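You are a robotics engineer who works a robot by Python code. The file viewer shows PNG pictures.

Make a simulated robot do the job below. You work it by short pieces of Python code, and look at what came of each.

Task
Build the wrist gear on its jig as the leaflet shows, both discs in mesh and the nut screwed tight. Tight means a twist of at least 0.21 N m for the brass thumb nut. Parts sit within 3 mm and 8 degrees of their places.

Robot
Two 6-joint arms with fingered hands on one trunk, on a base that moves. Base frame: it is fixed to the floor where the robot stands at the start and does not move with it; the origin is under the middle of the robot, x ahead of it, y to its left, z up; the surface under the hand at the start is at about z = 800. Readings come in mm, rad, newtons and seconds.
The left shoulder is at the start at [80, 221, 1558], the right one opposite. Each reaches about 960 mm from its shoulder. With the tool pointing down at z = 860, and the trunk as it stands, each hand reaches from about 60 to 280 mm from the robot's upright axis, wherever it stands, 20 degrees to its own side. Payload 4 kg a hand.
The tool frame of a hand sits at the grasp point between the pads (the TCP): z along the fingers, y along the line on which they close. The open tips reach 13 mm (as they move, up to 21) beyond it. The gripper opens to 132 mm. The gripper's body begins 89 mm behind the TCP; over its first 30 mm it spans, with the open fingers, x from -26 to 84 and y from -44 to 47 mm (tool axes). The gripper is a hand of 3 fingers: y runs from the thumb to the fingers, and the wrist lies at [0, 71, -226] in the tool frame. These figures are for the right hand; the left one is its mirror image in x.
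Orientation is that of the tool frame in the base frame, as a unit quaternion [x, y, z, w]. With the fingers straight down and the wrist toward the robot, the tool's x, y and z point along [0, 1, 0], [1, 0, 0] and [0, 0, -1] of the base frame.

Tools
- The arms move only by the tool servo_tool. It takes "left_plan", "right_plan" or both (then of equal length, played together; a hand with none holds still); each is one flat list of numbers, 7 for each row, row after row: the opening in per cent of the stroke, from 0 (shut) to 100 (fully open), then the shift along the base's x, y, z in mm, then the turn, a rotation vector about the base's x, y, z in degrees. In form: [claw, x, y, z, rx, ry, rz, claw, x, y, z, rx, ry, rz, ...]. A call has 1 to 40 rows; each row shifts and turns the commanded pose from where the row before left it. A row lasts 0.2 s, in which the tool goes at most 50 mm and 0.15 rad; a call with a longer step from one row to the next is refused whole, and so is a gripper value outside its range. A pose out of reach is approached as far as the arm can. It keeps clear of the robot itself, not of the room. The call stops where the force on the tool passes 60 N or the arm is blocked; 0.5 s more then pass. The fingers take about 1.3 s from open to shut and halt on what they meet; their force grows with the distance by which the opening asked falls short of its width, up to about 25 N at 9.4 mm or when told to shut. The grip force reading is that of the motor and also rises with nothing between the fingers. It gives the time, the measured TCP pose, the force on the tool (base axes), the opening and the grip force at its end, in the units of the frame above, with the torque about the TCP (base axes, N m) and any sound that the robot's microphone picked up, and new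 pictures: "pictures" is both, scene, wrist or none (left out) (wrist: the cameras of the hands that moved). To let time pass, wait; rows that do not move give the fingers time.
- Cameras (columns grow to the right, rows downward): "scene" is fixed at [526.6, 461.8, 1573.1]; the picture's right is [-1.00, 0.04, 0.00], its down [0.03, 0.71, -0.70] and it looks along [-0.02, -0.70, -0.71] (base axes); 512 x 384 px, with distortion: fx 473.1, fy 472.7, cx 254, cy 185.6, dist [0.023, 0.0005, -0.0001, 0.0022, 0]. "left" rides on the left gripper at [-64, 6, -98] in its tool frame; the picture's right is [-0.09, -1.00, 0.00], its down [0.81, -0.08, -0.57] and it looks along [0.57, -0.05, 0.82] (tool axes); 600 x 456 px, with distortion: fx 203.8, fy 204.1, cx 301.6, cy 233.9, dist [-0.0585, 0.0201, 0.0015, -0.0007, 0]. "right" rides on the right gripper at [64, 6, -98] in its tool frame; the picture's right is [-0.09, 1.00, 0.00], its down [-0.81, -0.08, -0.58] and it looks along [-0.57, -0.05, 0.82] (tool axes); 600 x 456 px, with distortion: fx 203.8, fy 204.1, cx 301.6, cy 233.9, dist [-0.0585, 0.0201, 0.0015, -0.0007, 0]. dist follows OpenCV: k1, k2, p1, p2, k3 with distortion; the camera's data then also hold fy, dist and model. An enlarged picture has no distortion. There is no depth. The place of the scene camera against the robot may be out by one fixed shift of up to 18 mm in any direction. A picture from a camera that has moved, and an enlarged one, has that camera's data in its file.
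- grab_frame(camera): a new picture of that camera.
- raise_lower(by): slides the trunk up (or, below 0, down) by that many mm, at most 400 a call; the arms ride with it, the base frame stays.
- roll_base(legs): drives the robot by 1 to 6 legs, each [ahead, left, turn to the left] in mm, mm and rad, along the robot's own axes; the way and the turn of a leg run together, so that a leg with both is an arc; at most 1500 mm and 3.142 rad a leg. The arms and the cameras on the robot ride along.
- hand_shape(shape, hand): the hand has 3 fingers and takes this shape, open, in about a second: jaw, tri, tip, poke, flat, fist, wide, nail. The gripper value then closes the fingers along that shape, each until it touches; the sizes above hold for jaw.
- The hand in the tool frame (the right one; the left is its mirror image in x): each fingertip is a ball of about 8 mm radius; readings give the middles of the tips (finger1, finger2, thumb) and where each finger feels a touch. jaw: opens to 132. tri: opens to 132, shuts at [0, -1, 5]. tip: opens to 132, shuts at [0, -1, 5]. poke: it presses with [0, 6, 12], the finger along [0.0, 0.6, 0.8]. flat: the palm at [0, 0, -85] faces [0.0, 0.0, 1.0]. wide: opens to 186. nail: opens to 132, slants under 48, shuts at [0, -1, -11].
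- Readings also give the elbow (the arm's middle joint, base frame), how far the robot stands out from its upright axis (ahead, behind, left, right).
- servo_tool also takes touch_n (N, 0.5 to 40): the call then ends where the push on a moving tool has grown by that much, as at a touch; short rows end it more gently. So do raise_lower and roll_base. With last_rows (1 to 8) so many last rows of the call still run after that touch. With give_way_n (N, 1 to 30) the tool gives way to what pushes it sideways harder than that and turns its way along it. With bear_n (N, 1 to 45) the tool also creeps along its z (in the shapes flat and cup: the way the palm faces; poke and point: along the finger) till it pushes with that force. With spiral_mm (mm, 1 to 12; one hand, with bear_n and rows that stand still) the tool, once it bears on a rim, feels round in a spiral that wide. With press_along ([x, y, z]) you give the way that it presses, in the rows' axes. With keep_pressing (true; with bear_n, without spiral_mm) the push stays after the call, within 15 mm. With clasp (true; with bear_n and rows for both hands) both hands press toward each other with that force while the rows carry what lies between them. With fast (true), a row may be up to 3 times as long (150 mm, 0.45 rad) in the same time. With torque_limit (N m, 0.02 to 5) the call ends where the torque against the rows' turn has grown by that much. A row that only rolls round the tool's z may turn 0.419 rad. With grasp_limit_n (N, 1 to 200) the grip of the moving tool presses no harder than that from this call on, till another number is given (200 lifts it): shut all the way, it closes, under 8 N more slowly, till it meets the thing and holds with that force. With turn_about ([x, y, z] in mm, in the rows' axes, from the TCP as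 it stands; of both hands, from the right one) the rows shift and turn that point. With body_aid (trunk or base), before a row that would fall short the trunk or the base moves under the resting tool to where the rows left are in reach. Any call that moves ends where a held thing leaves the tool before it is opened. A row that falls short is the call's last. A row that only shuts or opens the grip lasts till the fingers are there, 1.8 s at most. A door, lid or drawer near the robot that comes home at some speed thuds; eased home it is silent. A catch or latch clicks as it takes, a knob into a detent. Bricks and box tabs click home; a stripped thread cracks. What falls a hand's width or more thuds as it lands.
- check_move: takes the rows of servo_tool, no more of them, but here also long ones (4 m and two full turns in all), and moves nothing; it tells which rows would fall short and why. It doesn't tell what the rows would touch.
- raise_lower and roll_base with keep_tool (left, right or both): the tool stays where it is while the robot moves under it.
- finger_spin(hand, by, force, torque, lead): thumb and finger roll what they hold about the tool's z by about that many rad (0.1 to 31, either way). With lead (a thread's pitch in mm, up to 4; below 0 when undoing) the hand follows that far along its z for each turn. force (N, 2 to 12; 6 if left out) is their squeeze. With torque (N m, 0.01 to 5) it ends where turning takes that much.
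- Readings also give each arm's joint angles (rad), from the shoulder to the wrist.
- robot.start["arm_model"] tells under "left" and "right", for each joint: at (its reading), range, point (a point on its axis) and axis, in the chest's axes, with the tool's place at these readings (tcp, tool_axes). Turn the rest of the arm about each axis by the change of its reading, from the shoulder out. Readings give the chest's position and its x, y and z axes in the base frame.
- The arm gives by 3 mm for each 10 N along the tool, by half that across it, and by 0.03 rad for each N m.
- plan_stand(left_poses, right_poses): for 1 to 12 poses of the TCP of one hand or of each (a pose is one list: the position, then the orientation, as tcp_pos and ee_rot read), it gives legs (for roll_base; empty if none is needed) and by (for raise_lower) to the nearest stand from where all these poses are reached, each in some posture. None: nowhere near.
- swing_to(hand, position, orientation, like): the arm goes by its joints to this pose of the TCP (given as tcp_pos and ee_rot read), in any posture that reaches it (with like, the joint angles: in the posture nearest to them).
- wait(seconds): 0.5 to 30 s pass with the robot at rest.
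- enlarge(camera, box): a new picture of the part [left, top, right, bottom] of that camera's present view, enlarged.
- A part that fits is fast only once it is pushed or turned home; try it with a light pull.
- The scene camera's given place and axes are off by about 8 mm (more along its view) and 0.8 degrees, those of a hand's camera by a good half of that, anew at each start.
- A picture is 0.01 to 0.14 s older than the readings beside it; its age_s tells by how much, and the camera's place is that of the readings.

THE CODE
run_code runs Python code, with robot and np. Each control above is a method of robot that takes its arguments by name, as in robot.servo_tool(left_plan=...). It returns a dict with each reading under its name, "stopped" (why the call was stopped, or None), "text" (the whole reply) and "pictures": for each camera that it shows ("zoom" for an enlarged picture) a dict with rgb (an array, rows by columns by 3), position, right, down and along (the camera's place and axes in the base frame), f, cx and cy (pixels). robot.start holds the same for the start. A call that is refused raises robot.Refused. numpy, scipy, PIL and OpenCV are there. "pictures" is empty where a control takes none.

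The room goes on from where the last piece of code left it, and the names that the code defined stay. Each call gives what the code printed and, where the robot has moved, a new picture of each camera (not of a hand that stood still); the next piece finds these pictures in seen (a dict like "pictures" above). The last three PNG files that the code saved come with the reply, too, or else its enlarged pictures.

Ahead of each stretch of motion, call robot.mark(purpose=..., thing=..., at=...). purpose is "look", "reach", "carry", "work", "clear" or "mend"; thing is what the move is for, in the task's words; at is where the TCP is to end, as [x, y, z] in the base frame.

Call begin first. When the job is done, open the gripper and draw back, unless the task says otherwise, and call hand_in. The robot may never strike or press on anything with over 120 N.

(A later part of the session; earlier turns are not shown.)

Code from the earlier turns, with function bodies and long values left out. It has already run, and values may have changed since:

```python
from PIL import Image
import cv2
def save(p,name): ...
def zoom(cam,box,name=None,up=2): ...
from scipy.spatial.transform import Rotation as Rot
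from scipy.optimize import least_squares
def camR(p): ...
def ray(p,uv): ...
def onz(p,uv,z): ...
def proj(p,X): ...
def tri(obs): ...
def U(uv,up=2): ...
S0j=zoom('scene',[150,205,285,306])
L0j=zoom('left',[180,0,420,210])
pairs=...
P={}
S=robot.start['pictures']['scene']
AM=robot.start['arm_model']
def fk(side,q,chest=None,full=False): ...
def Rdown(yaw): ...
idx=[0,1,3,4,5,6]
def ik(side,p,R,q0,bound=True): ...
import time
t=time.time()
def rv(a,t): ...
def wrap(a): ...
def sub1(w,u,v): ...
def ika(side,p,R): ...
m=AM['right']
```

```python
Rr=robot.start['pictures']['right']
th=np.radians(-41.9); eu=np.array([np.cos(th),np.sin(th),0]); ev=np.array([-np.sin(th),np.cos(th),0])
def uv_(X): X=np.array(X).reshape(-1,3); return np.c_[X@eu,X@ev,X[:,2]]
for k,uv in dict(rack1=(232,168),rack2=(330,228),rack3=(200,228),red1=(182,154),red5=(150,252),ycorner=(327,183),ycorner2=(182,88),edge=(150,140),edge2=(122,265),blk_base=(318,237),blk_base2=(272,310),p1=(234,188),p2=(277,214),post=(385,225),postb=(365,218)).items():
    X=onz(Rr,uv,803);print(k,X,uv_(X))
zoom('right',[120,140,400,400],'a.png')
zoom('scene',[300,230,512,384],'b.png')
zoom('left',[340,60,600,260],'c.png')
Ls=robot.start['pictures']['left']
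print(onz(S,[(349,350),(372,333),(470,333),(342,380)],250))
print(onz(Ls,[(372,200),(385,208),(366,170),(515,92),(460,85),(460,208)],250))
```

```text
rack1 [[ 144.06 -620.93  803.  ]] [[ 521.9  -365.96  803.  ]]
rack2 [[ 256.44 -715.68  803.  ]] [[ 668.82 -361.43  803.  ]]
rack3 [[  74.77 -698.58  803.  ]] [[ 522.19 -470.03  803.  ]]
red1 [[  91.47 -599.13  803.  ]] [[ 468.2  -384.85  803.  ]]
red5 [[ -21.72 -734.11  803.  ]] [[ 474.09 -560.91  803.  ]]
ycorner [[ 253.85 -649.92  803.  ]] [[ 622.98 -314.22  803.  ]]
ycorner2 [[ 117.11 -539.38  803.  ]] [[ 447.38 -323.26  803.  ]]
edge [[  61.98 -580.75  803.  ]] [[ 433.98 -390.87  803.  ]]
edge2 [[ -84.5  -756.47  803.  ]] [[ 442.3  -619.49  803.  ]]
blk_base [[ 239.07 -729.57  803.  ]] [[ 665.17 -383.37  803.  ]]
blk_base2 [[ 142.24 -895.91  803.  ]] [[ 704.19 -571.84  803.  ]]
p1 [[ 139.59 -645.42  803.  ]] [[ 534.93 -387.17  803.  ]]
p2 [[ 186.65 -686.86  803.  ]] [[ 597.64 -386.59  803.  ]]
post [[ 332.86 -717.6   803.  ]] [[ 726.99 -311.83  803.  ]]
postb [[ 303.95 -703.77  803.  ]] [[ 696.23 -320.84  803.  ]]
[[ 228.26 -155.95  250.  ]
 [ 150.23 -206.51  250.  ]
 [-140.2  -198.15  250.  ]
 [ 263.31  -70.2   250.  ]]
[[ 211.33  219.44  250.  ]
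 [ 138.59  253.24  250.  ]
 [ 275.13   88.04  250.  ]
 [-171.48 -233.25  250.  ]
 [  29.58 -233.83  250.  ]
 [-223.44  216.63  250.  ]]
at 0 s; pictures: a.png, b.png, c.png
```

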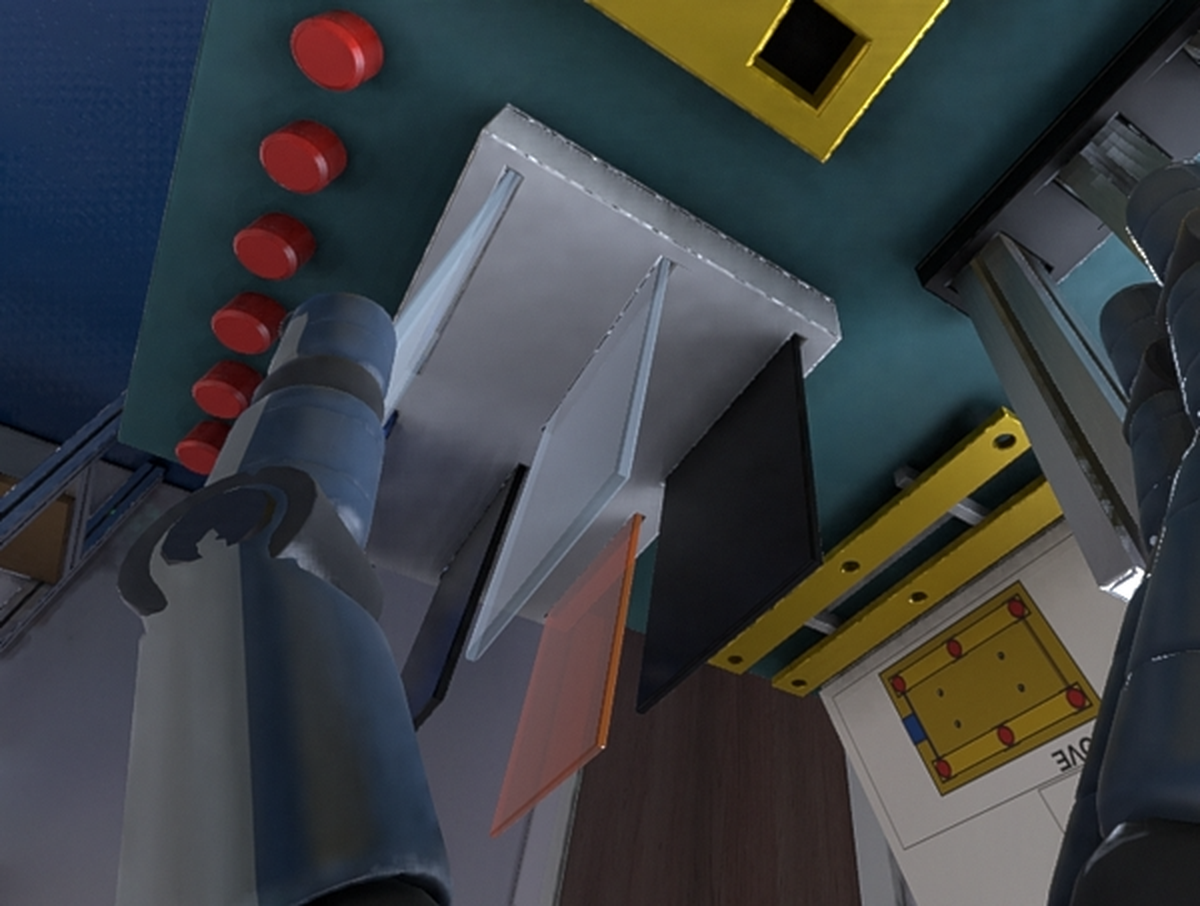

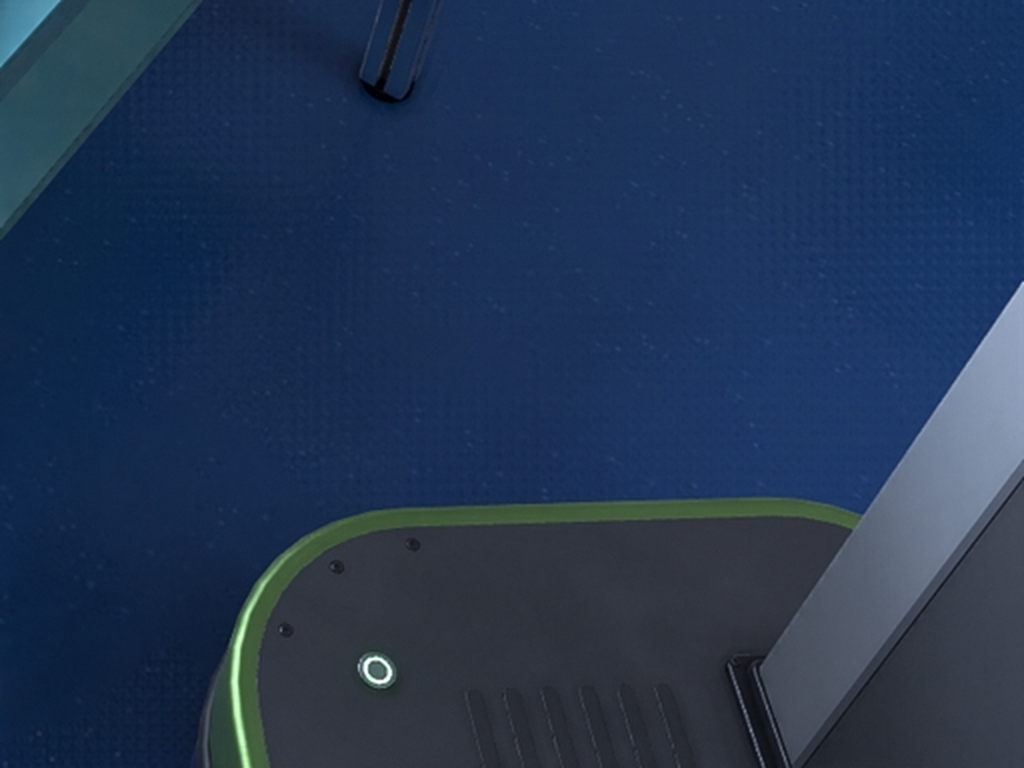

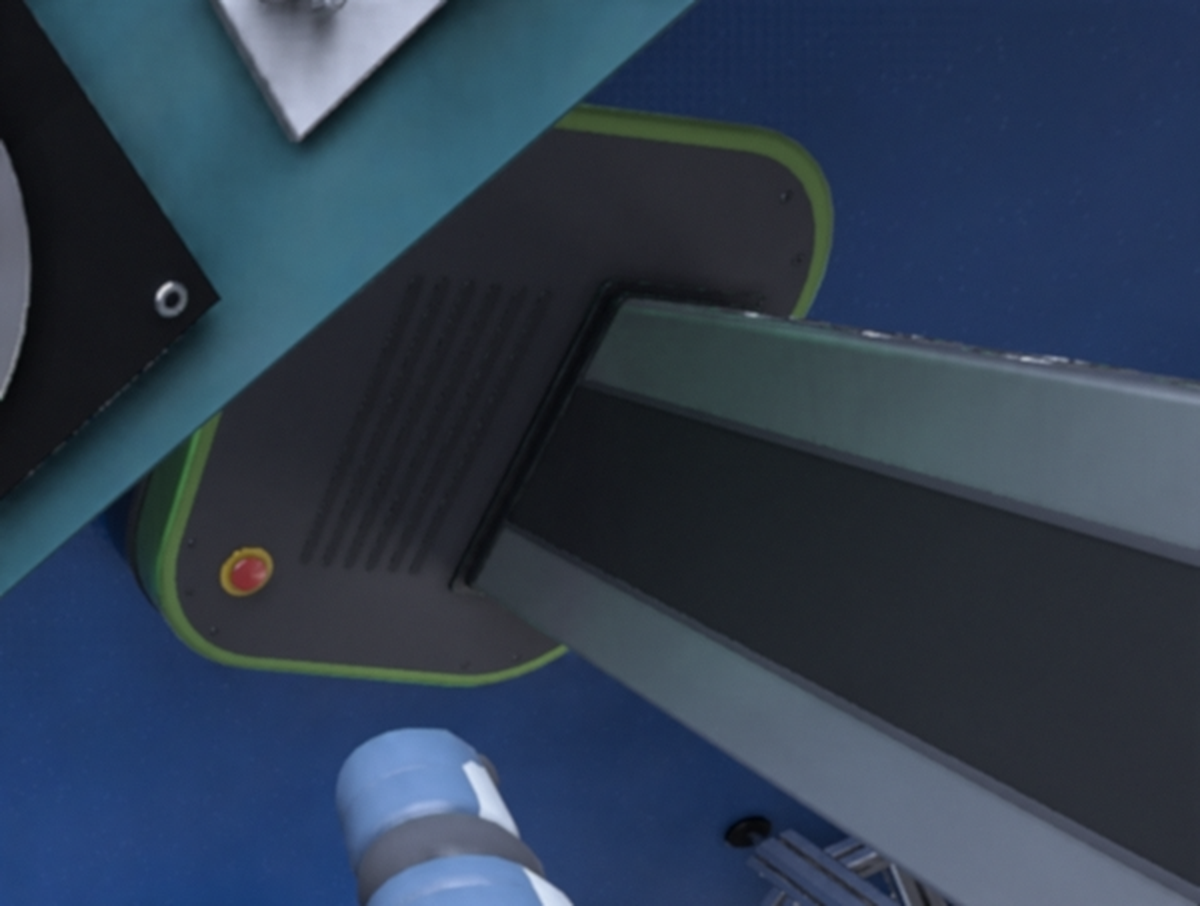

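```python
Z=zoom('right',[120,140,400,400])
def height(p,base,top,zb):
    B=onz(p,base,zb)[0]; r=ray(p,top)[0]; o=np.array(p['position'])
    t=((B-o)[:2]@r[:2])/(r[:2]@r[:2]); X=o+t*r
    return B,X
for b,t in [((663,260),(627,476)),((797,338),(820,562)),((640,516),(602,748)),((1000,240),(1135,580))]:
    for zb in (812,822): print(height(Z,U(b),U(t),zb))
# stands
def scan(cu,cv,head,zc,pts):
    c=cu*eu+cv*ev; Rb=Rot.from_euler('z',head,degrees=True).as_matrix()
    for k,p in pts.items():
        s=''
        for yaw in range(-180,181,10):
            pc=Rb.T@(np.array(p,float)-c); pc[2]-=zc
            so=[x for x in ika('left',pc,Rb.T@Rdown(yaw)) if x[0][5]<0]
            s+=('.' if not so else ('#' if so[0][1]>0.05 and abs(so[0][0][5])>0.25 else ('s' if so[0][1]>0.05 else 'x')))
        print('%8s'%k,s[:18],s[18],s[19:])
pts=dict(jig=(582,-118,860),jigup=(582,-118,930),ring=(707,22,810),blue=(882,-91,820),green=(797,-192,820),cover=(716,-283,820),ycam=(550,-302,810),bcam=(441,-424,810),plate=(400,-270,830),plateup=(400,-270,900),nut=(620,-370,810))
for cu,cv,zc in [(100,120,1500),(140,140,1500),(140,140,1450),(170,140,1520)]:
    print(cu,cv,zc); scan(cu,cv,-41.9,zc,pts)
```

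```text
(array([ 188.49, -680.76,  812.  ]), array([ 190.37, -681.39,  920.79]))
(array([ 190.4 , -675.31,  822.  ]), array([ 192.2 , -675.91,  926.  ]))
(array([ 237.22, -721.88,  812.  ]), array([ 237.25, -721.88,  919.6 ]))
(array([ 236.99, -714.62,  822.  ]), array([ 237.02, -714.62,  924.87]))
(array([ 153.12, -824.76,  812.  ]), array([ 152.86, -824.69,  920.41]))
(array([ 156.59, -812.98,  822.  ]), array([ 156.34, -812.91,  925.65]))
(array([ 314.61, -683.97,  812.  ]), array([ 302.06, -690.54,  951.21]))
(array([ 310.98, -678.38,  822.  ]), array([ 298.98, -684.66,  955.08]))
100 120 1500
     jig #######xxxxxxxxxxx x x###########x#####
   jigup ######xxxxxxxxxxxx x xxx#########x#####
    ring ############xxxxxx x xx#############x##
    blue ######............ . .......########x##
   green ######............ . ....#########x####
   cover #####............. . ...#########x#####
    ycam ################## # ##########x#######
    bcam .................. . ..#######x#######.
   plate ######xxxxxxxxx### # ########xx########
 plateup ###xxxxxxxxxxxxxx# # ########xx########
     nut #................. . ....#######x######
140 140 1500
     jig #######xxxxxxxxxxx x x###########x#####
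   jigup #####xxxxxxxxxxxxx x xx#########xx#####
    ring ############xxxxxx x xx#############x##
    blue ##########........ . ...###########xx##
   green ##########........ . #############x####
   cover ########.......... . ############x#####
    ycam ################## # ##########x#######
    bcam #................. . ########x#########
   plate #####xxxxxxxxx#### # ########x#########
 plateup ##xxxxxxxxxxxxxx## # ########x#########
     nut ###............... . .#########x#######
140 140 1450
     jig #####xxxxxxxxxxxxx x xx#########xx#####
   jigup ####xxxxxxxxxxxxxx x xxx########xx#####
    ring ##########xxxxxxxx x xxxx###########x##
    blue ################## # ##############xx##
   green ############xxxxxx # #############x####
   cover ################## # ############x#####
    ycam ######xxxxxxxxxx## # ##########x#######
    bcam ####............## # ########xx########
   plate ###xxxxxxxxxxxxx## # ########x#########
 plateup #xxxxxxxxxxxxxxxxx # ########x#########
     nut #######..........# # ##########xx######
170 140 1520
     jig #######xxxxxxxxxxx x ###########xx#####
   jigup #####xxxxxxxxxxxxx x xx#########xx#####
    ring #############xxxxx x xx#############x##
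    blue ###########....... . ..#############x##
   green #############....# # #############x####
   cover #########........# # ############x#####
    ycam ################## # ##########x#######
    bcam #................. . ########x#########
   plate #####xxxxxxxx##### # ########x#########
 plateup ##xxxxxxxxxxxxxx## # #######xx#########
     nut ####.............. . ##########x#######
at 0 s; pictures: 020_zoom.png
```

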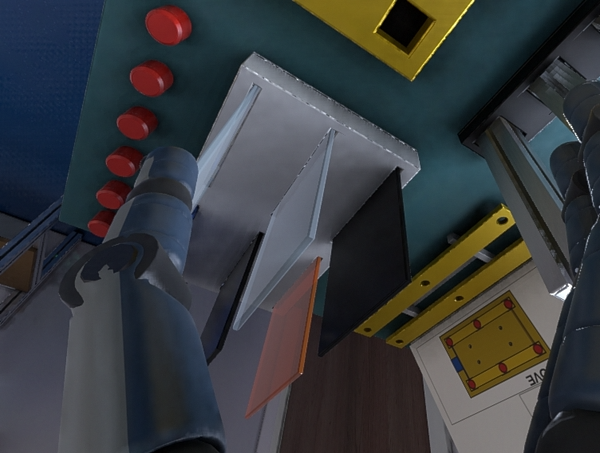

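```python
import pickle, copy
CAL={'left':np.zeros(7),'scene':np.zeros(7),'right':np.zeros(7)}
def cal(p,cam=None,c=None):
    cam=cam or p['cam']; c=CAL[cam] if c is None else c
    R=camR(p); R=Rot.from_matrix(R).as_matrix(); R2=R@Rot.from_rotvec(c[:3]).as_matrix()
    q=dict(p); q['position']=np.array(p['position'])+R@c[3:6]; q['right'],q['down'],q['along']=R2.T
    q['f']=p['f']*(1+c[6])
    if 'fy' in p: q['fy']=p['fy']*(1+c[6])
    return q
def grab(cam):
    r=robot.grab_frame(camera=cam); p=r['pictures'][cam]; p['cam']=cam; return p
def look(cam,X,half=None,k=None,full=None):
    p=full or grab(cam); pc=cal(p,cam); uv=proj(pc,X)[0]; H,W=p['rgb'].shape[:2]
    if k is None:
        d=(np.array(X)-pc['position'])@pc['along']; k=min(H/2/(half*p['f']/d),8)
    w,h=W/k/2,H/k/2
    cx=np.clip(uv[0],w,W-w);cy=np.clip(uv[1],h,H-h)
    z=robot.enlarge(camera=cam,box=[int(round(v)) for v in (cx-w,cy-h,cx+w,cy+h)])['pictures']['zoom']; z['cam']=cam
    return z
def show(p,name,pts=None,curves=None,up=2,gain=None,labels=None):
    im=p['rgb']
    if gain: im=(255*(im/255.)**gain).astype(np.uint8)
    im=cv2.resize(im,None,fx=up,fy=up,interpolation=cv2.INTER_CUBIC); pc=cal(p)
    if curves is not None:
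        for c in curves:
            q=(proj(pc,c)+0.5)*up-0.5
            if np.abs(q).max()<1e5: cv2.polylines(im,[np.round(q*16).astype(np.int32)],False,(0,255,0),1,cv2.LINE_AA,4)
    if pts is not None:
        for i,q in enumerate((proj(pc,pts)+0.5)*up-0.5):
            if np.abs(q).max()>1e4: continue
            cv2.drawMarker(im,tuple(int(round(v)) for v in q),(255,0,255),cv2.MARKER_CROSS,9,1)
            if labels is not None: cv2.putText(im,str(labels[i]),(int(q[0])+6,int(q[1])-6),cv2.FONT_HERSHEY_SIMPLEX,0.5,(255,255,0),1,cv2.LINE_AA)
    if name: Image.fromarray(im).save(name)
    return im
def circ(c,r,z=None,n=60,a0=0,a1=360):
    t=np.radians(np.linspace(a0,a1,n)); return np.c_[c[0]+r*np.cos(t),c[1]+r*np.sin(t),np.full(n,c[2] if z is None else z)]
def zb(cam,box):
    z=robot.enlarge(camera=cam,box=box)['pictures']['zoom']; z['cam']=cam; return z
V={}
V[0]=dict(full=grab('left'),st=robot.start,z=[zb('left',[x,y,x+150,y+114]) for x in (0,110,220,330) for y in (0,85,170)])
S0j['cam']='scene';L0j['cam']='left'
SV={0:dict(full=grab('scene'),tips=[zb('scene',[150,170,235,234]),zb('scene',[225,165,310,229])])}
z=zb('left',[250,92,325,149]); show(z,'a.png')
z=zb('scene',[190,220,240,258]); show(z,'b.png')
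a=zb('scene',[215,170,250,196]); b=zb('scene',[258,134,293,160])
Image.fromarray(np.hstack([a['rgb'],b['rgb']])).save('c.png')
```

```text
at 0 s; pictures: a.png, b.png, c.png
```

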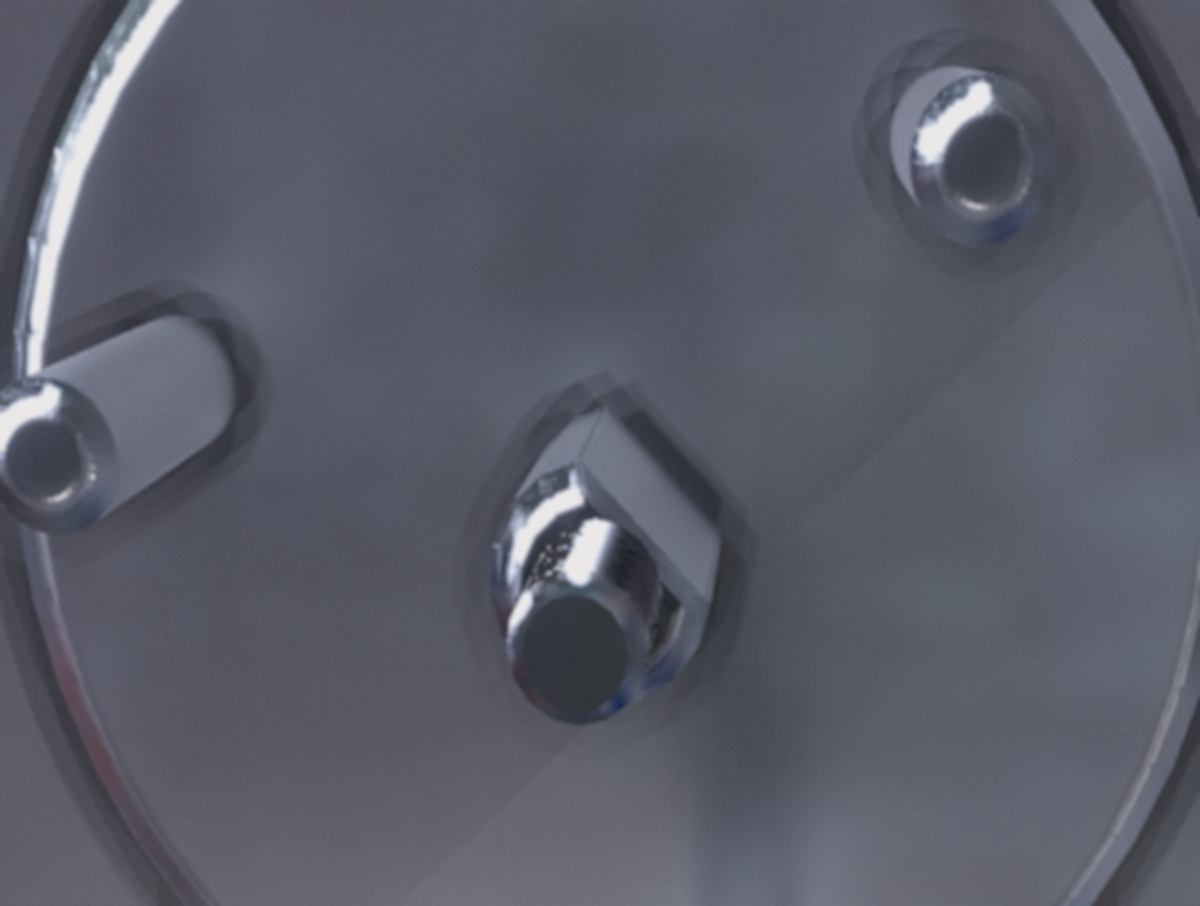

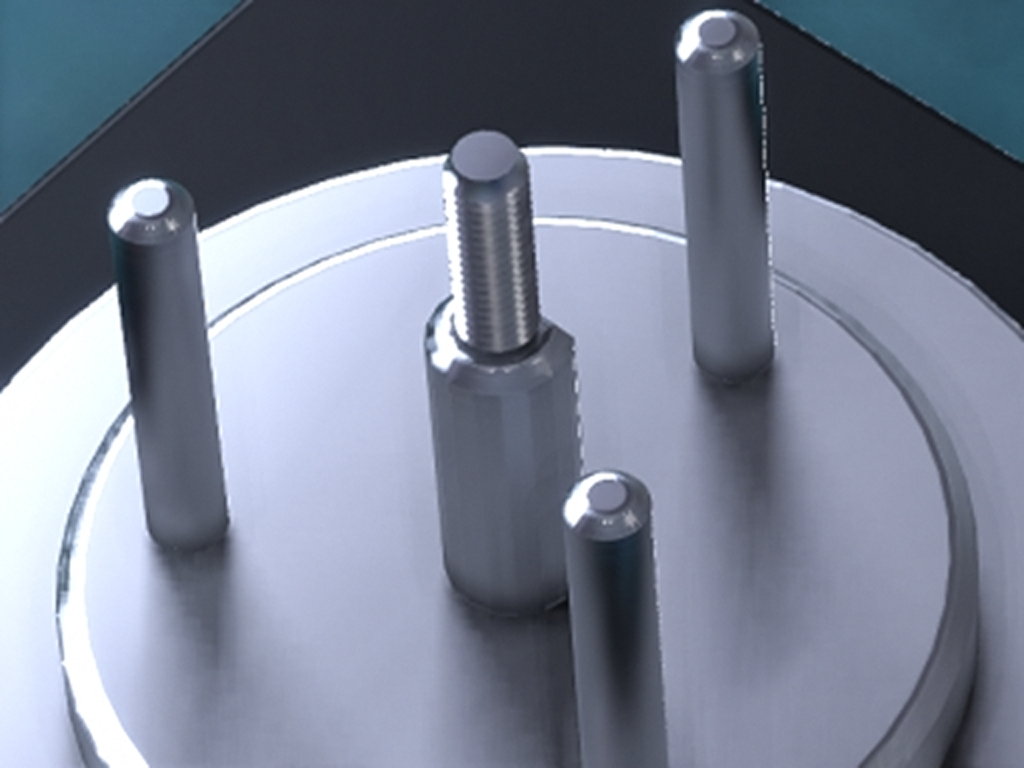

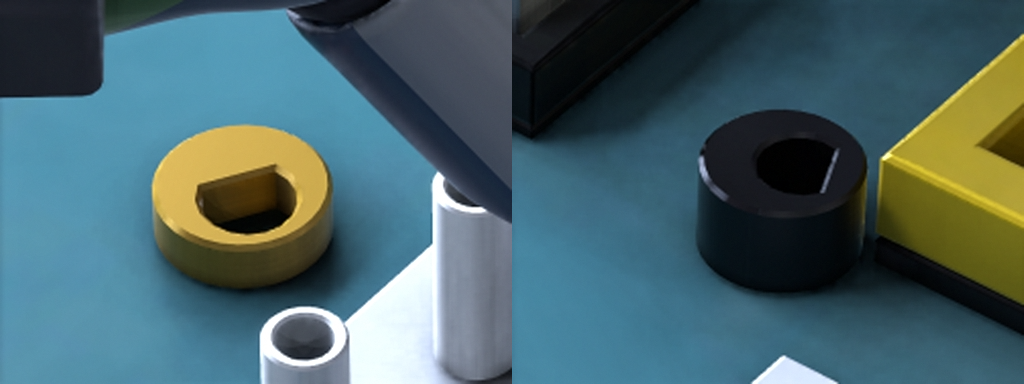

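```python
def along_base(p,yaw,cu,cv,side='left',zc=1558):
    D=cu*eu+cv*ev; out=[]
    for t in np.linspace(0,1,6):
        a=th*t; Rb=rv([0,0,1],a)
        c=np.zeros(3) if t==0 else rv([0,0,1],a/2-th/2)@D*np.sin(a/2)/np.sin(th/2)
        pc=Rb.T@(np.array(p,float)-c); pc[2]-=zc
        so=[x for x in ika(side,pc,Rb.T@Rdown(yaw)) if x[0][5]<0]
        out.append((round(so[0][1],2),round(so[0][0][3],2)) if so else None)
    return out
for p,yaw in [((640,-40,975),75),((640,-40,975),60),((620,-60,975),60),((650,0,965),70),((660,10,975),80),((620,-40,960),60)]:
    print(p,yaw,[None if o is None else (float(o[0]),float(o[1])) for o in along_base(p,yaw,150,140)])
print(along_base((226,-620,941),0,150,140,'right'))
scan(150,140,-41.9,1558,pts)
def rect(p,c,half,z,res=0.2,gain=None):
    n=int(2*half/res); g=(np.arange(n)-(n-1)/2)*res
    # top view: up = +x, left = +y
    X=np.stack([c[0]-g[:,None]+0*g[None,:],c[1]-g[None,:]+0*g[:,None],np.full((n,n),z)],-1)
    uv=proj(cal(p),X.reshape(-1,3)).reshape(n,n,2).astype(np.float32)
    im=cv2.remap(p['rgb'],uv[...,0],uv[...,1],cv2.INTER_CUBIC)
    if gain: im=(255*(im/255.)**gain).astype(np.uint8)
    return im
zr=zb('scene',[95,265,215,355])
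ringtops=U([(456,75),(610,119),(692,241),(669,397),(540,529),(354,580),(188,524),(114,390),(153,234),(285,116)])
def fitc(X):
    A=np.c_[2*X[:,:2],np.ones(len(X))]; s=np.linalg.lstsq(A,(X[:,:2]**2).sum(1),rcond=None)[0]; r=np.sqrt(s[2]+s[0]**2+s[1]**2)
    return s[:2],r,np.linalg.norm(X[:,:2]-s[:2],axis=1)-r
X=onz(zr,ringtops,838); c,r,e=fitc(X); print(c,r,e,np.degrees(np.arctan2(X[:,1]-c[1],X[:,0]-c[0]))%36)
print(fitc(onz(zr,U([(88,460),(766,370),(480,113),(380,707),(200,650),(690,545),(200,222),(690,190)]),810)))
print(fitc(onz(zr,U([(208,430),(648,360),(460,205),(410,595),(300,570),(580,520),(300,260),(590,245)]),810)))
print(height(zr,U((377,655)),U((354,580)),810))
print(height(zr,U((390,727)),U((385,707)),800))
```

```text
(640, -40, 975) 75 [(0.52, 0.56), (0.51, 1.09), (0.45, 1.41), (0.41, 1.66), (0.4, 1.87), (0.38, 2.03)]
(640, -40, 975) 60 [None, (0.37, 0.98), (0.3, 1.34), (0.25, 1.6), (0.23, 1.82), (0.21, 1.99)]
(620, -60, 975) 60 [(0.42, 0.45), (0.38, 1.05), (0.32, 1.38), (0.29, 1.63), (0.28, 1.84), (0.28, 2.01)]
(650, 0, 965) 70 [(0.32, 0.36), (0.43, 1.04), (0.36, 1.37), (0.32, 1.63), (0.29, 1.83), (0.25, 1.99)]
(660, 10, 975) 80 [(0.53, 0.57), (0.5, 1.1), (0.43, 1.43), (0.38, 1.67), (0.35, 1.87), (0.31, 2.03)]
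(620, -40, 960) 60 [(0.37, 0.41), (0.39, 1.03), (0.32, 1.36), (0.29, 1.62), (0.28, 1.82), (0.27, 1.99)]
[(np.float64(0.11), np.float64(1.37)), (np.float64(0.12), np.float64(1.37)), (np.float64(0.13), np.float64(1.37)), (np.float64(0.14), np.float64(1.38)), (np.float64(0.15), np.float64(1.39)), (np.float64(0.16), np.float64(1.41))]
     jig #########xxxxxxxxx # ############x#####
   jigup ######xxxxxxxxxxxx x x##########xx#####
    ring ################## # ###############x##
    blue ######............ . .......########x##
   green ######............ . ....#########x####
   cover ####.............. . ...#########x#####
    ycam #######.........## # ##########x#######
    bcam .................. . ....####x####.....
   plate ################## # ########x#########
 plateup ####xxxxxxxxxxx### # ########x#########
     nut .................. . .....#####x#####..
[706.16  18.49] 58.85190582889972 [-0.59  0.17  0.22  0.26 -0.17 -0.26 -0.14  0.23  0.42 -0.14] [15.07 14.94 14.95 15.35 15.43 15.24 14.7  14.99 15.34 15.35]
(array([706.03,  19.96]), np.float64(69.29571756566648), array([ 0.72,  1.11, -0.73,  0.45, -0.93, -0.81,  0.22, -0.07]))
(array([705.77,  20.27]), np.float64(45.568820909741284), array([ 0.22, -0.15, -0.26,  0.22, -0.63,  0.31,  0.25,  0.03]))
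(array([709.1 ,  78.71, 810.  ]), array([708.35,  78.35, 840.55]))
(array([706.85,  89.1 , 800.  ]), array([706.45,  88.91, 808.32]))
at 0 s; pictures: 041_zoom.png
```

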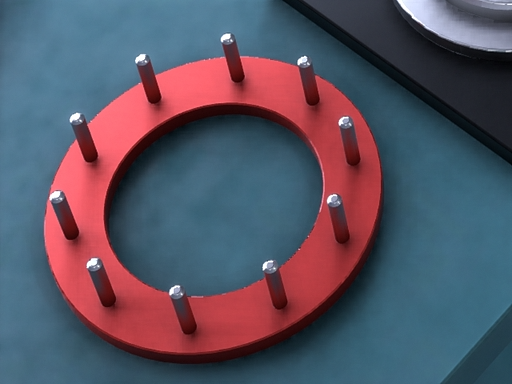

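```python
from scipy.spatial.transform import Slerp
ST={'r':robot.start,'claw':100.}
LOG=[]
def upd(r,pr=True):
    ST['r']=r; LOG.append({k:v for k,v in r.items() if k!='pictures'})
    if pr:
        p,R=pose(); 
        print('t',r['time'],'stop',r['stopped'],'p',p,'yaw %.1f tilt'%yawof(R),np.degrees(R[:2,2]),'F',r['left_contact_force'],'T',r['left_ft_torque'],'open',r['left_opening'],'g',r['left_grasp_force'])
        ex={k:v for k,v in r.items() if k not in robot.start and k!='pictures'}
        if ex: print('   ',ex)
    return r
def pose(r=None):
    r=r or ST['r']; return np.array(r['left_tcp_pos'],float),Rot.from_quat(r['left_ee_rot']).as_matrix()
def yawof(R): return np.degrees(np.arctan2(R[1,1],R[0,1]))
def plan(wps,claw=None,vmax=40,wmax=0.13,start=None,hold=0,smooth=True):
    # wps: list of (pos, R or yaw or None[, claw]); straight legs with rounded corners
    p0,R0=start or pose(); c0=ST['claw']; Ps=[p0];Rs=[R0];Cs=[c0]
    for w in wps:
        Ps.append(np.array(w[0],float)); R=w[1]
        Rs.append(Rs[-1] if R is None else (Rdown(R) if np.isscalar(R) else R)); Cs.append(w[2] if len(w)>2 and w[2] is not None else (Cs[-1] if claw is None else claw))
    T=[0]
    for i in range(1,len(Ps)):
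        v=wps[i-1][3] if len(wps[i-1])>3 else vmax
        T.append(T[-1]+max(np.linalg.norm(Ps[i]-Ps[i-1])/v,Rot.from_matrix(Rs[i]@Rs[i-1].T).magnitude()/wmax,1e-3))
    n=max(1,int(np.ceil(T[-1]+ (1 if smooth and T[-1]>2 else 0))))
    w=np.ones(n)
    if smooth and n>3: w[0]=w[-1]=0.5
    s=np.r_[0,np.cumsum(w)]/w.sum()*T[-1]; s[-1]=T[-1]; s=np.clip(s,0,T[-1])
    Pi=np.c_[[np.interp(s,T,np.array(Ps)[:,k]) for k in range(3)]].T; Ri=Slerp(T,Rot.from_matrix(Rs))(s); Ci=np.interp(s,T,Cs)
    rows=[]
    for i in range(1,n+1):
        rows.append([Ci[i],*(Pi[i]-Pi[i-1]),*np.degrees((Ri[i]*Ri[i-1].inv()).as_rotvec())])
    rows+= [[Cs[-1],0,0,0,0,0,0]]*hold
    return np.array(rows)
def run(rows,**kw):
    rows=np.array(rows,float).reshape(-1,7)
    r=robot.servo_tool(left_plan=[float(x) for x in rows.ravel()],**kw); ST['claw']=float(rows[-1,0]); return upd(r)
def chk(rows):
    r=robot.check_move(left_plan=[float(x) for x in np.array(rows).ravel()]); print(r['text'][:600]); return r
rows=plan([((652,2,970),69)]); print(rows); chk(rows)
robot.mark(purpose='reach',thing='red ring',at=[652,2,970])
r=run(rows); print(r['text'])
```

```text
[[100.     4.54   4.5   -0.83  -0.    -0.01   3.45]
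 [100.     9.09   8.99  -1.66  -0.    -0.01   6.9 ]
 [100.     9.09   8.99  -1.66  -0.    -0.01   6.9 ]
 [100.     9.09   8.99  -1.66  -0.    -0.01   6.9 ]
 [100.     9.09   8.99  -1.66  -0.    -0.01   6.9 ]
 [100.     9.09   8.99  -1.66  -0.    -0.01   6.9 ]
 [100.     9.09   8.99  -1.66  -0.    -0.01   6.9 ]
 [100.     9.09   8.99  -1.66  -0.    -0.01   6.9 ]
 [100.     9.09   8.99  -1.66  -0.    -0.01   6.9 ]
 [100.     9.09   8.99  -1.66  -0.    -0.01   6.9 ]
 [100.     4.54   4.5   -0.83  -0.    -0.01   3.45]]
every row is in reach
left fingertips at the last pose, as now bent (base frame): [[688.0, 69.0, 966.0], [665.0, 77.0, 966.0], [623.0, -66.0, 966.0]]
t 3.7 stop None p [646.3   4.  971.7] yaw 69.0 tilt [-0.09  0.13] F [-0.5, 0.2, 0.6] T [-0.03, 0.0, 0.01] open 131.9 g 0.0
    {"left joints allow a turn about the tool's z of": [0.175, -1.396]}
time: 3.7
left_tcp_pos: [646.3, 4.0, 971.7]
left_ee_rot: [0.182, 0.983, 0.001, -0.001]
left_contact_force: [-0.5, 0.2, 0.6]
left_ft_torque: [-0.03, 0.0, 0.01]
left_opening: 131.9
left_grasp_force: 0.0
left_shape: jaw
left_fingertips: [[-12.0, 73.7, 5.8], [11.7, 75.0, 5.0], [-0.5, -75.8, 3.4]]
left_joint angles: [-0.248, 0.749, 0.0, 0.602, 0.695, -1.477, 1.34]
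left_elbow: [353.2, 152.6, 1308.7]
right_tcp_pos: [226.1, -620.8, 941.6]
right_ee_rot: [0.707, 0.707, 0.0, 0.0]
right_contact_force: [0.0, 0.5, 0.8]
right_ft_torque: [-0.01, 0.0, 0.01]
right_opening: 131.8
right_grasp_force: 0.0
right_shape: jaw
right_fingertips: [[12.0, 73.9, 5.0], [-12.2, 73.6, 4.8], [0.5, -74.5, 3.9]]
right_joint angles: [1.079, 0.194, 0.0, 1.401, -0.641, -1.901, -1.197]
right_elbow: [130.6, -315.7, 1198.6]
left joints allow a turn about the tool's z of: [0.175, -1.396]
trunk travel left (down, up): [-811.0, 29.0]
robot x, y, heading: [-2.4, -0.8, -0.005]
stands out: [737.0, 290.0, 306.0, 672.0]
chest position: [3.6, -2.4, 1557.9]
chest axes: [[1.0, 0.0, -0.0024], [0.0, 1.0, 0.0014], [0.0024, -0.0014, 1.0]]
at 4 s; pictures: scene, left
```

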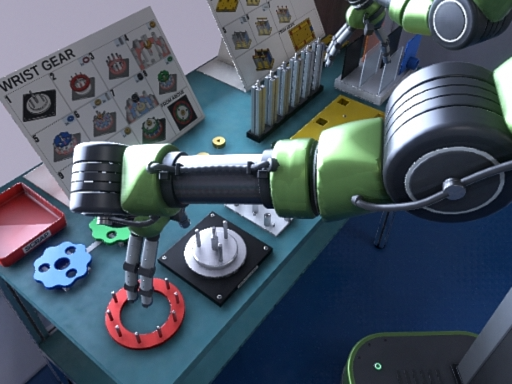

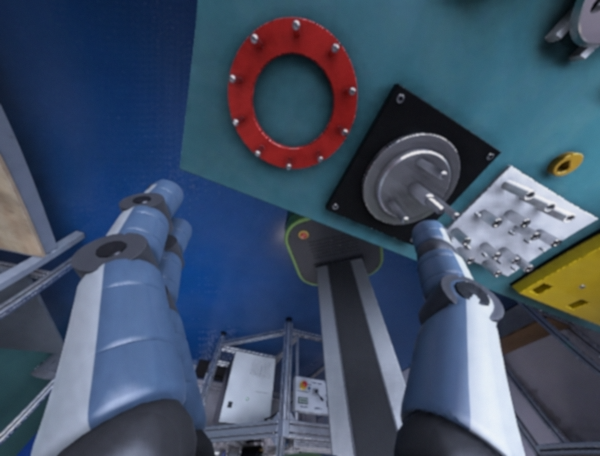

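```python
V[1]=dict(full=grab('left'),st=ST['r'],z=[zb('left',[x,y,x+150,y+114]) for x,y in [(215,5),(215,75),(320,70),(320,150),(380,100),(440,140),(440,190),(450,0)]])
SV[1]=dict(full=grab('scene'))
show(zb('scene',[120,25,190,78]),'a.png',gain=0.7)
show(zb('scene',[115,62,190,120]),'b.png',gain=0.7)
show(zb('scene',[135,88,210,148]),'c.png',gain=0.7)
```

```text
at 4 s; pictures: a.png, b.png, c.png
```

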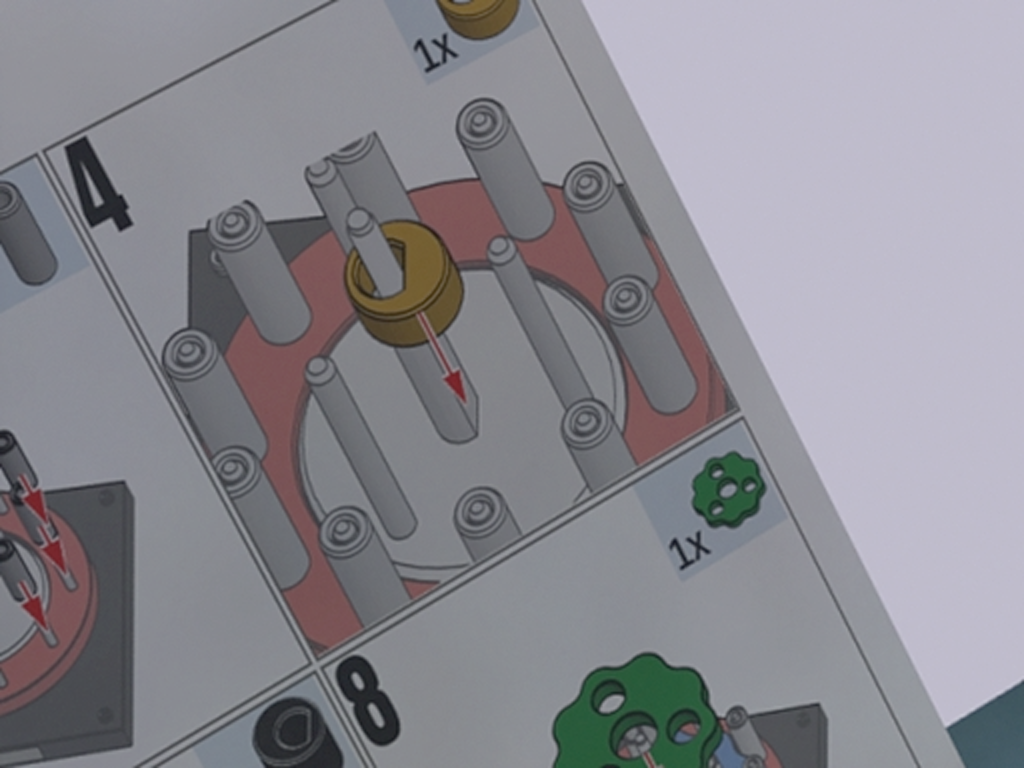

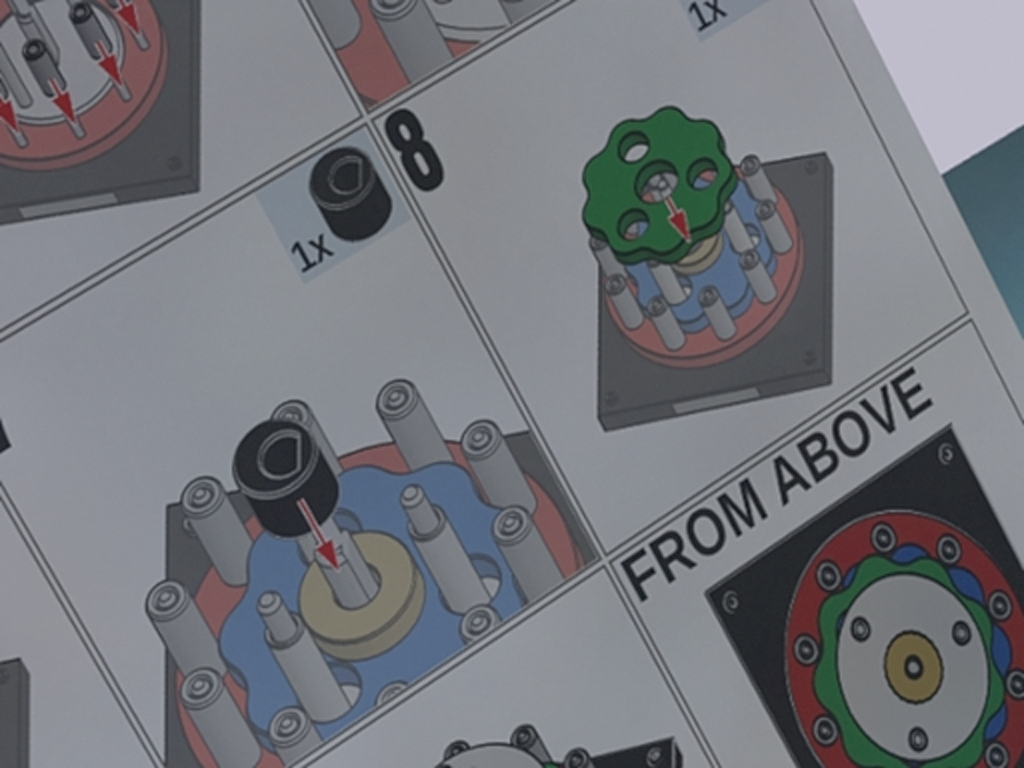

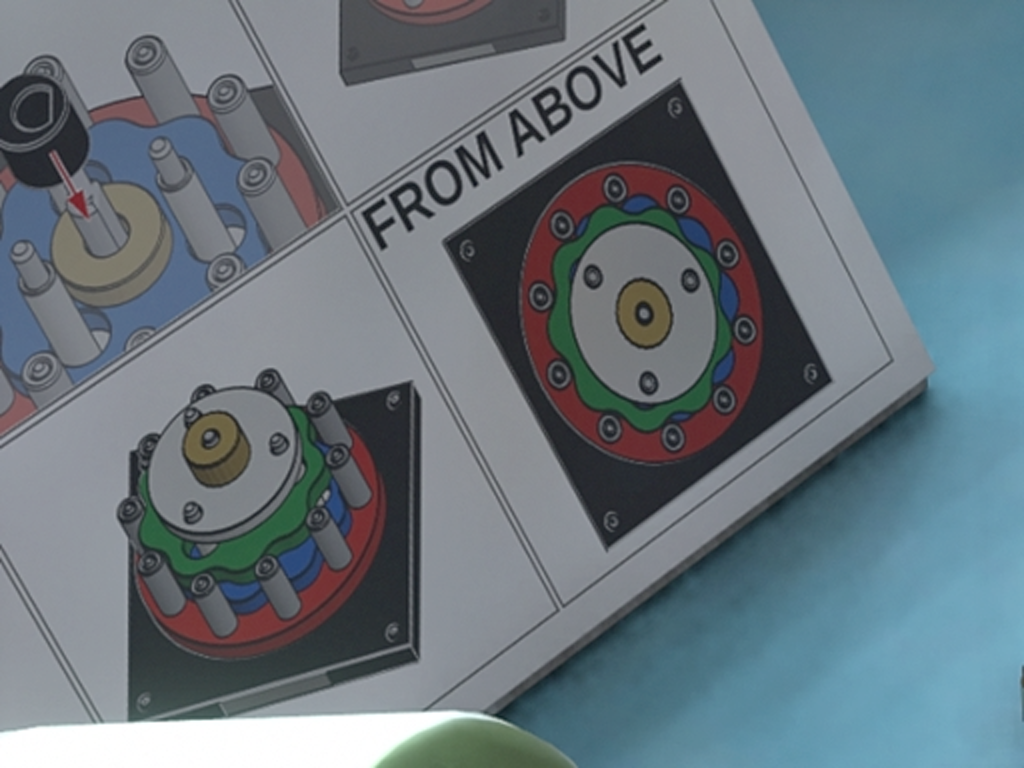

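```python
z=zb('scene',[160,90,210,135]); zz=zb('scene',[135,88,210,148])
src=U([(467,250),(675,107),(811,372),(611,521)]).astype(np.float32)
# go through the sharper zoom
rr=ray(zz,src); src2=proj(z,zz['position']+rr*1000).astype(np.float32)
Hh=cv2.getPerspectiveTransform(src2,np.float32([(60,60),(840,60),(840,840),(60,840)]))
im=cv2.warpPerspective(z['rgb'],Hh,(900,900),flags=cv2.INTER_CUBIC); im=(255*(im/255.)**0.6).astype(np.uint8)
cv2.line(im,(0,450),(900,450),(0,255,255),1);cv2.line(im,(450,0),(450,900),(0,255,255),1)
Image.fromarray(im).save('a.png')
z=zb('scene',[190,125,240,163]); show(z,'b.png'); SV[1]['nut']=z
z=zb('left',[440,155,600,280]); show(z,'c.png'); V[1]['z'].append(z)
```

```text
at 4 s; pictures: a.png, b.png, c.png
```

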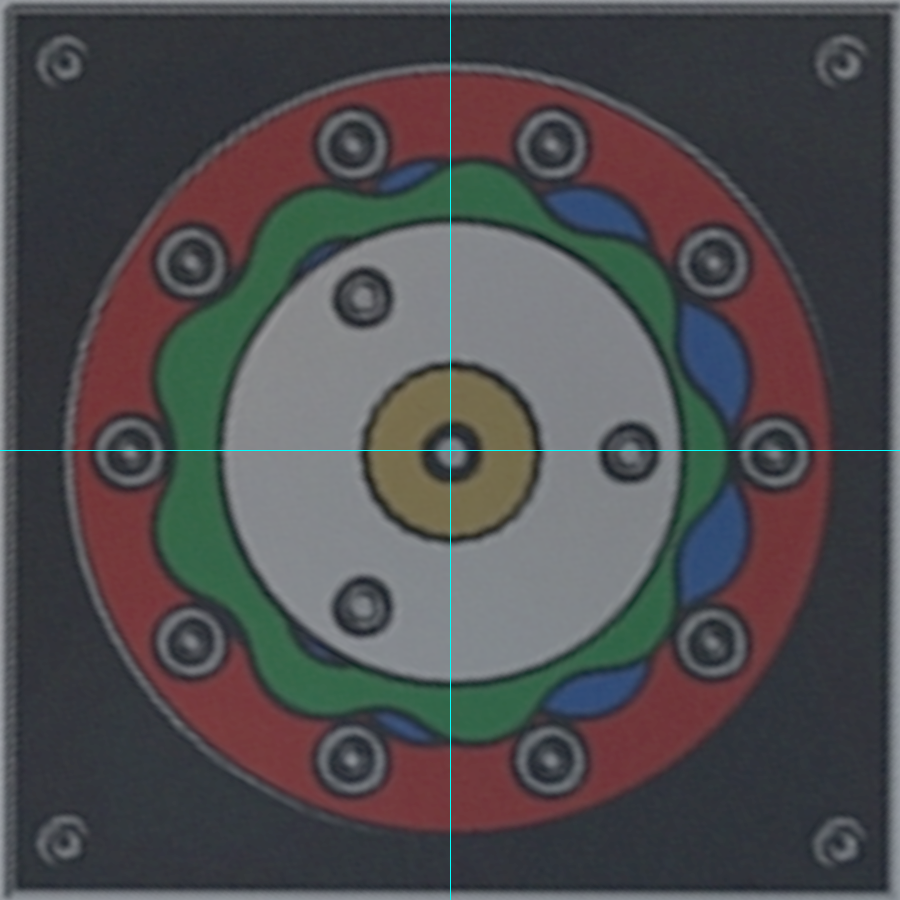

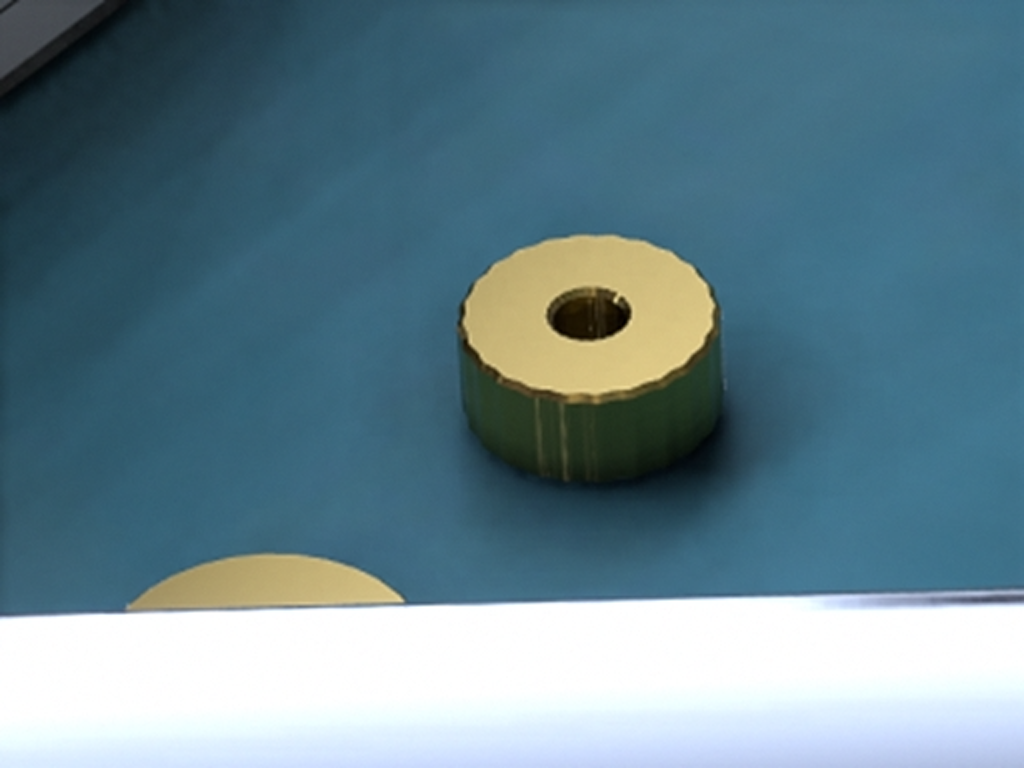

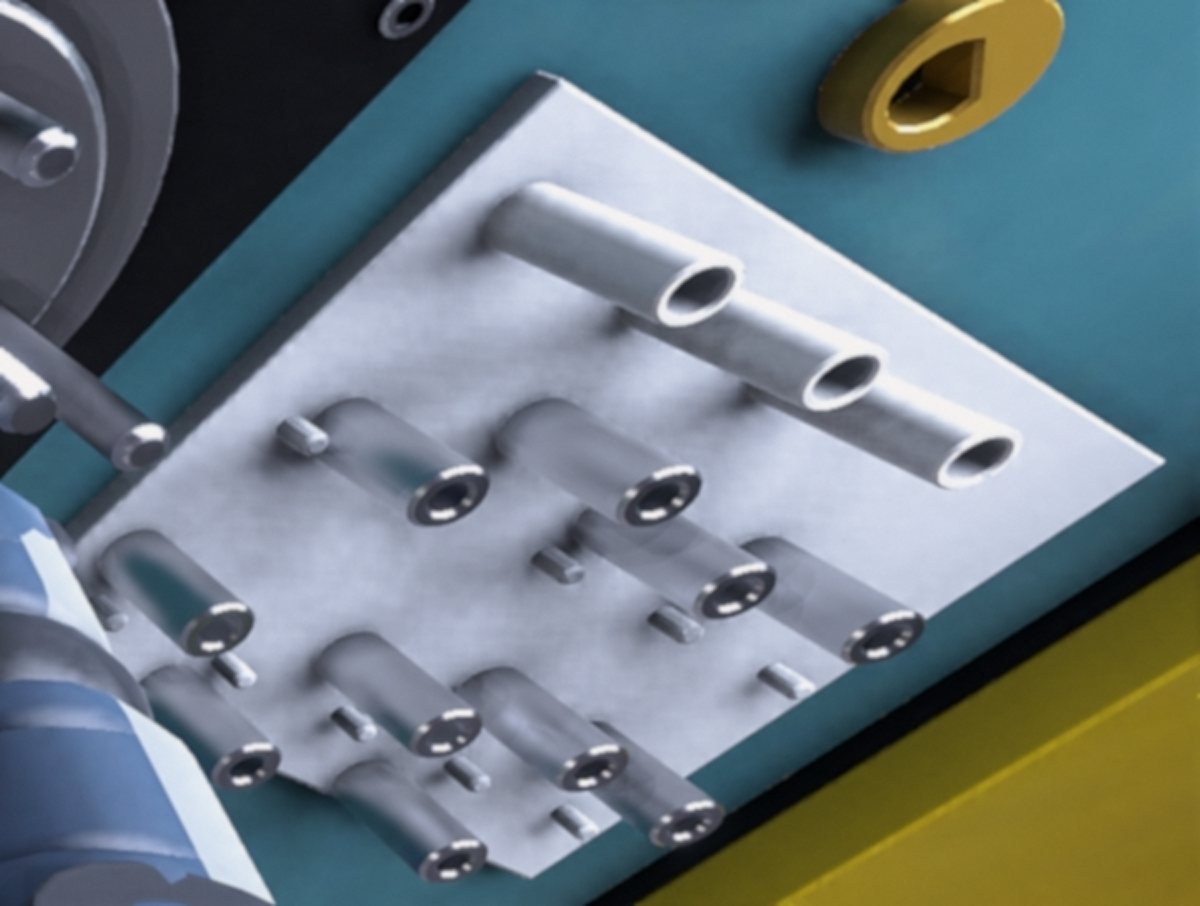

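```python
L1j=zb('left',[320,75,520,250]); show(L1j,'a.png'); V[1]['z'].append(L1j)
L1r=zb('left',[190,5,410,175]); show(L1r,'b.png'); V[1]['z'].append(L1r)
S1h=zb('scene',[95,245,195,320]); show(S1h,'c.png')
```

```text
at 4 s; pictures: a.png, b.png, c.png
```

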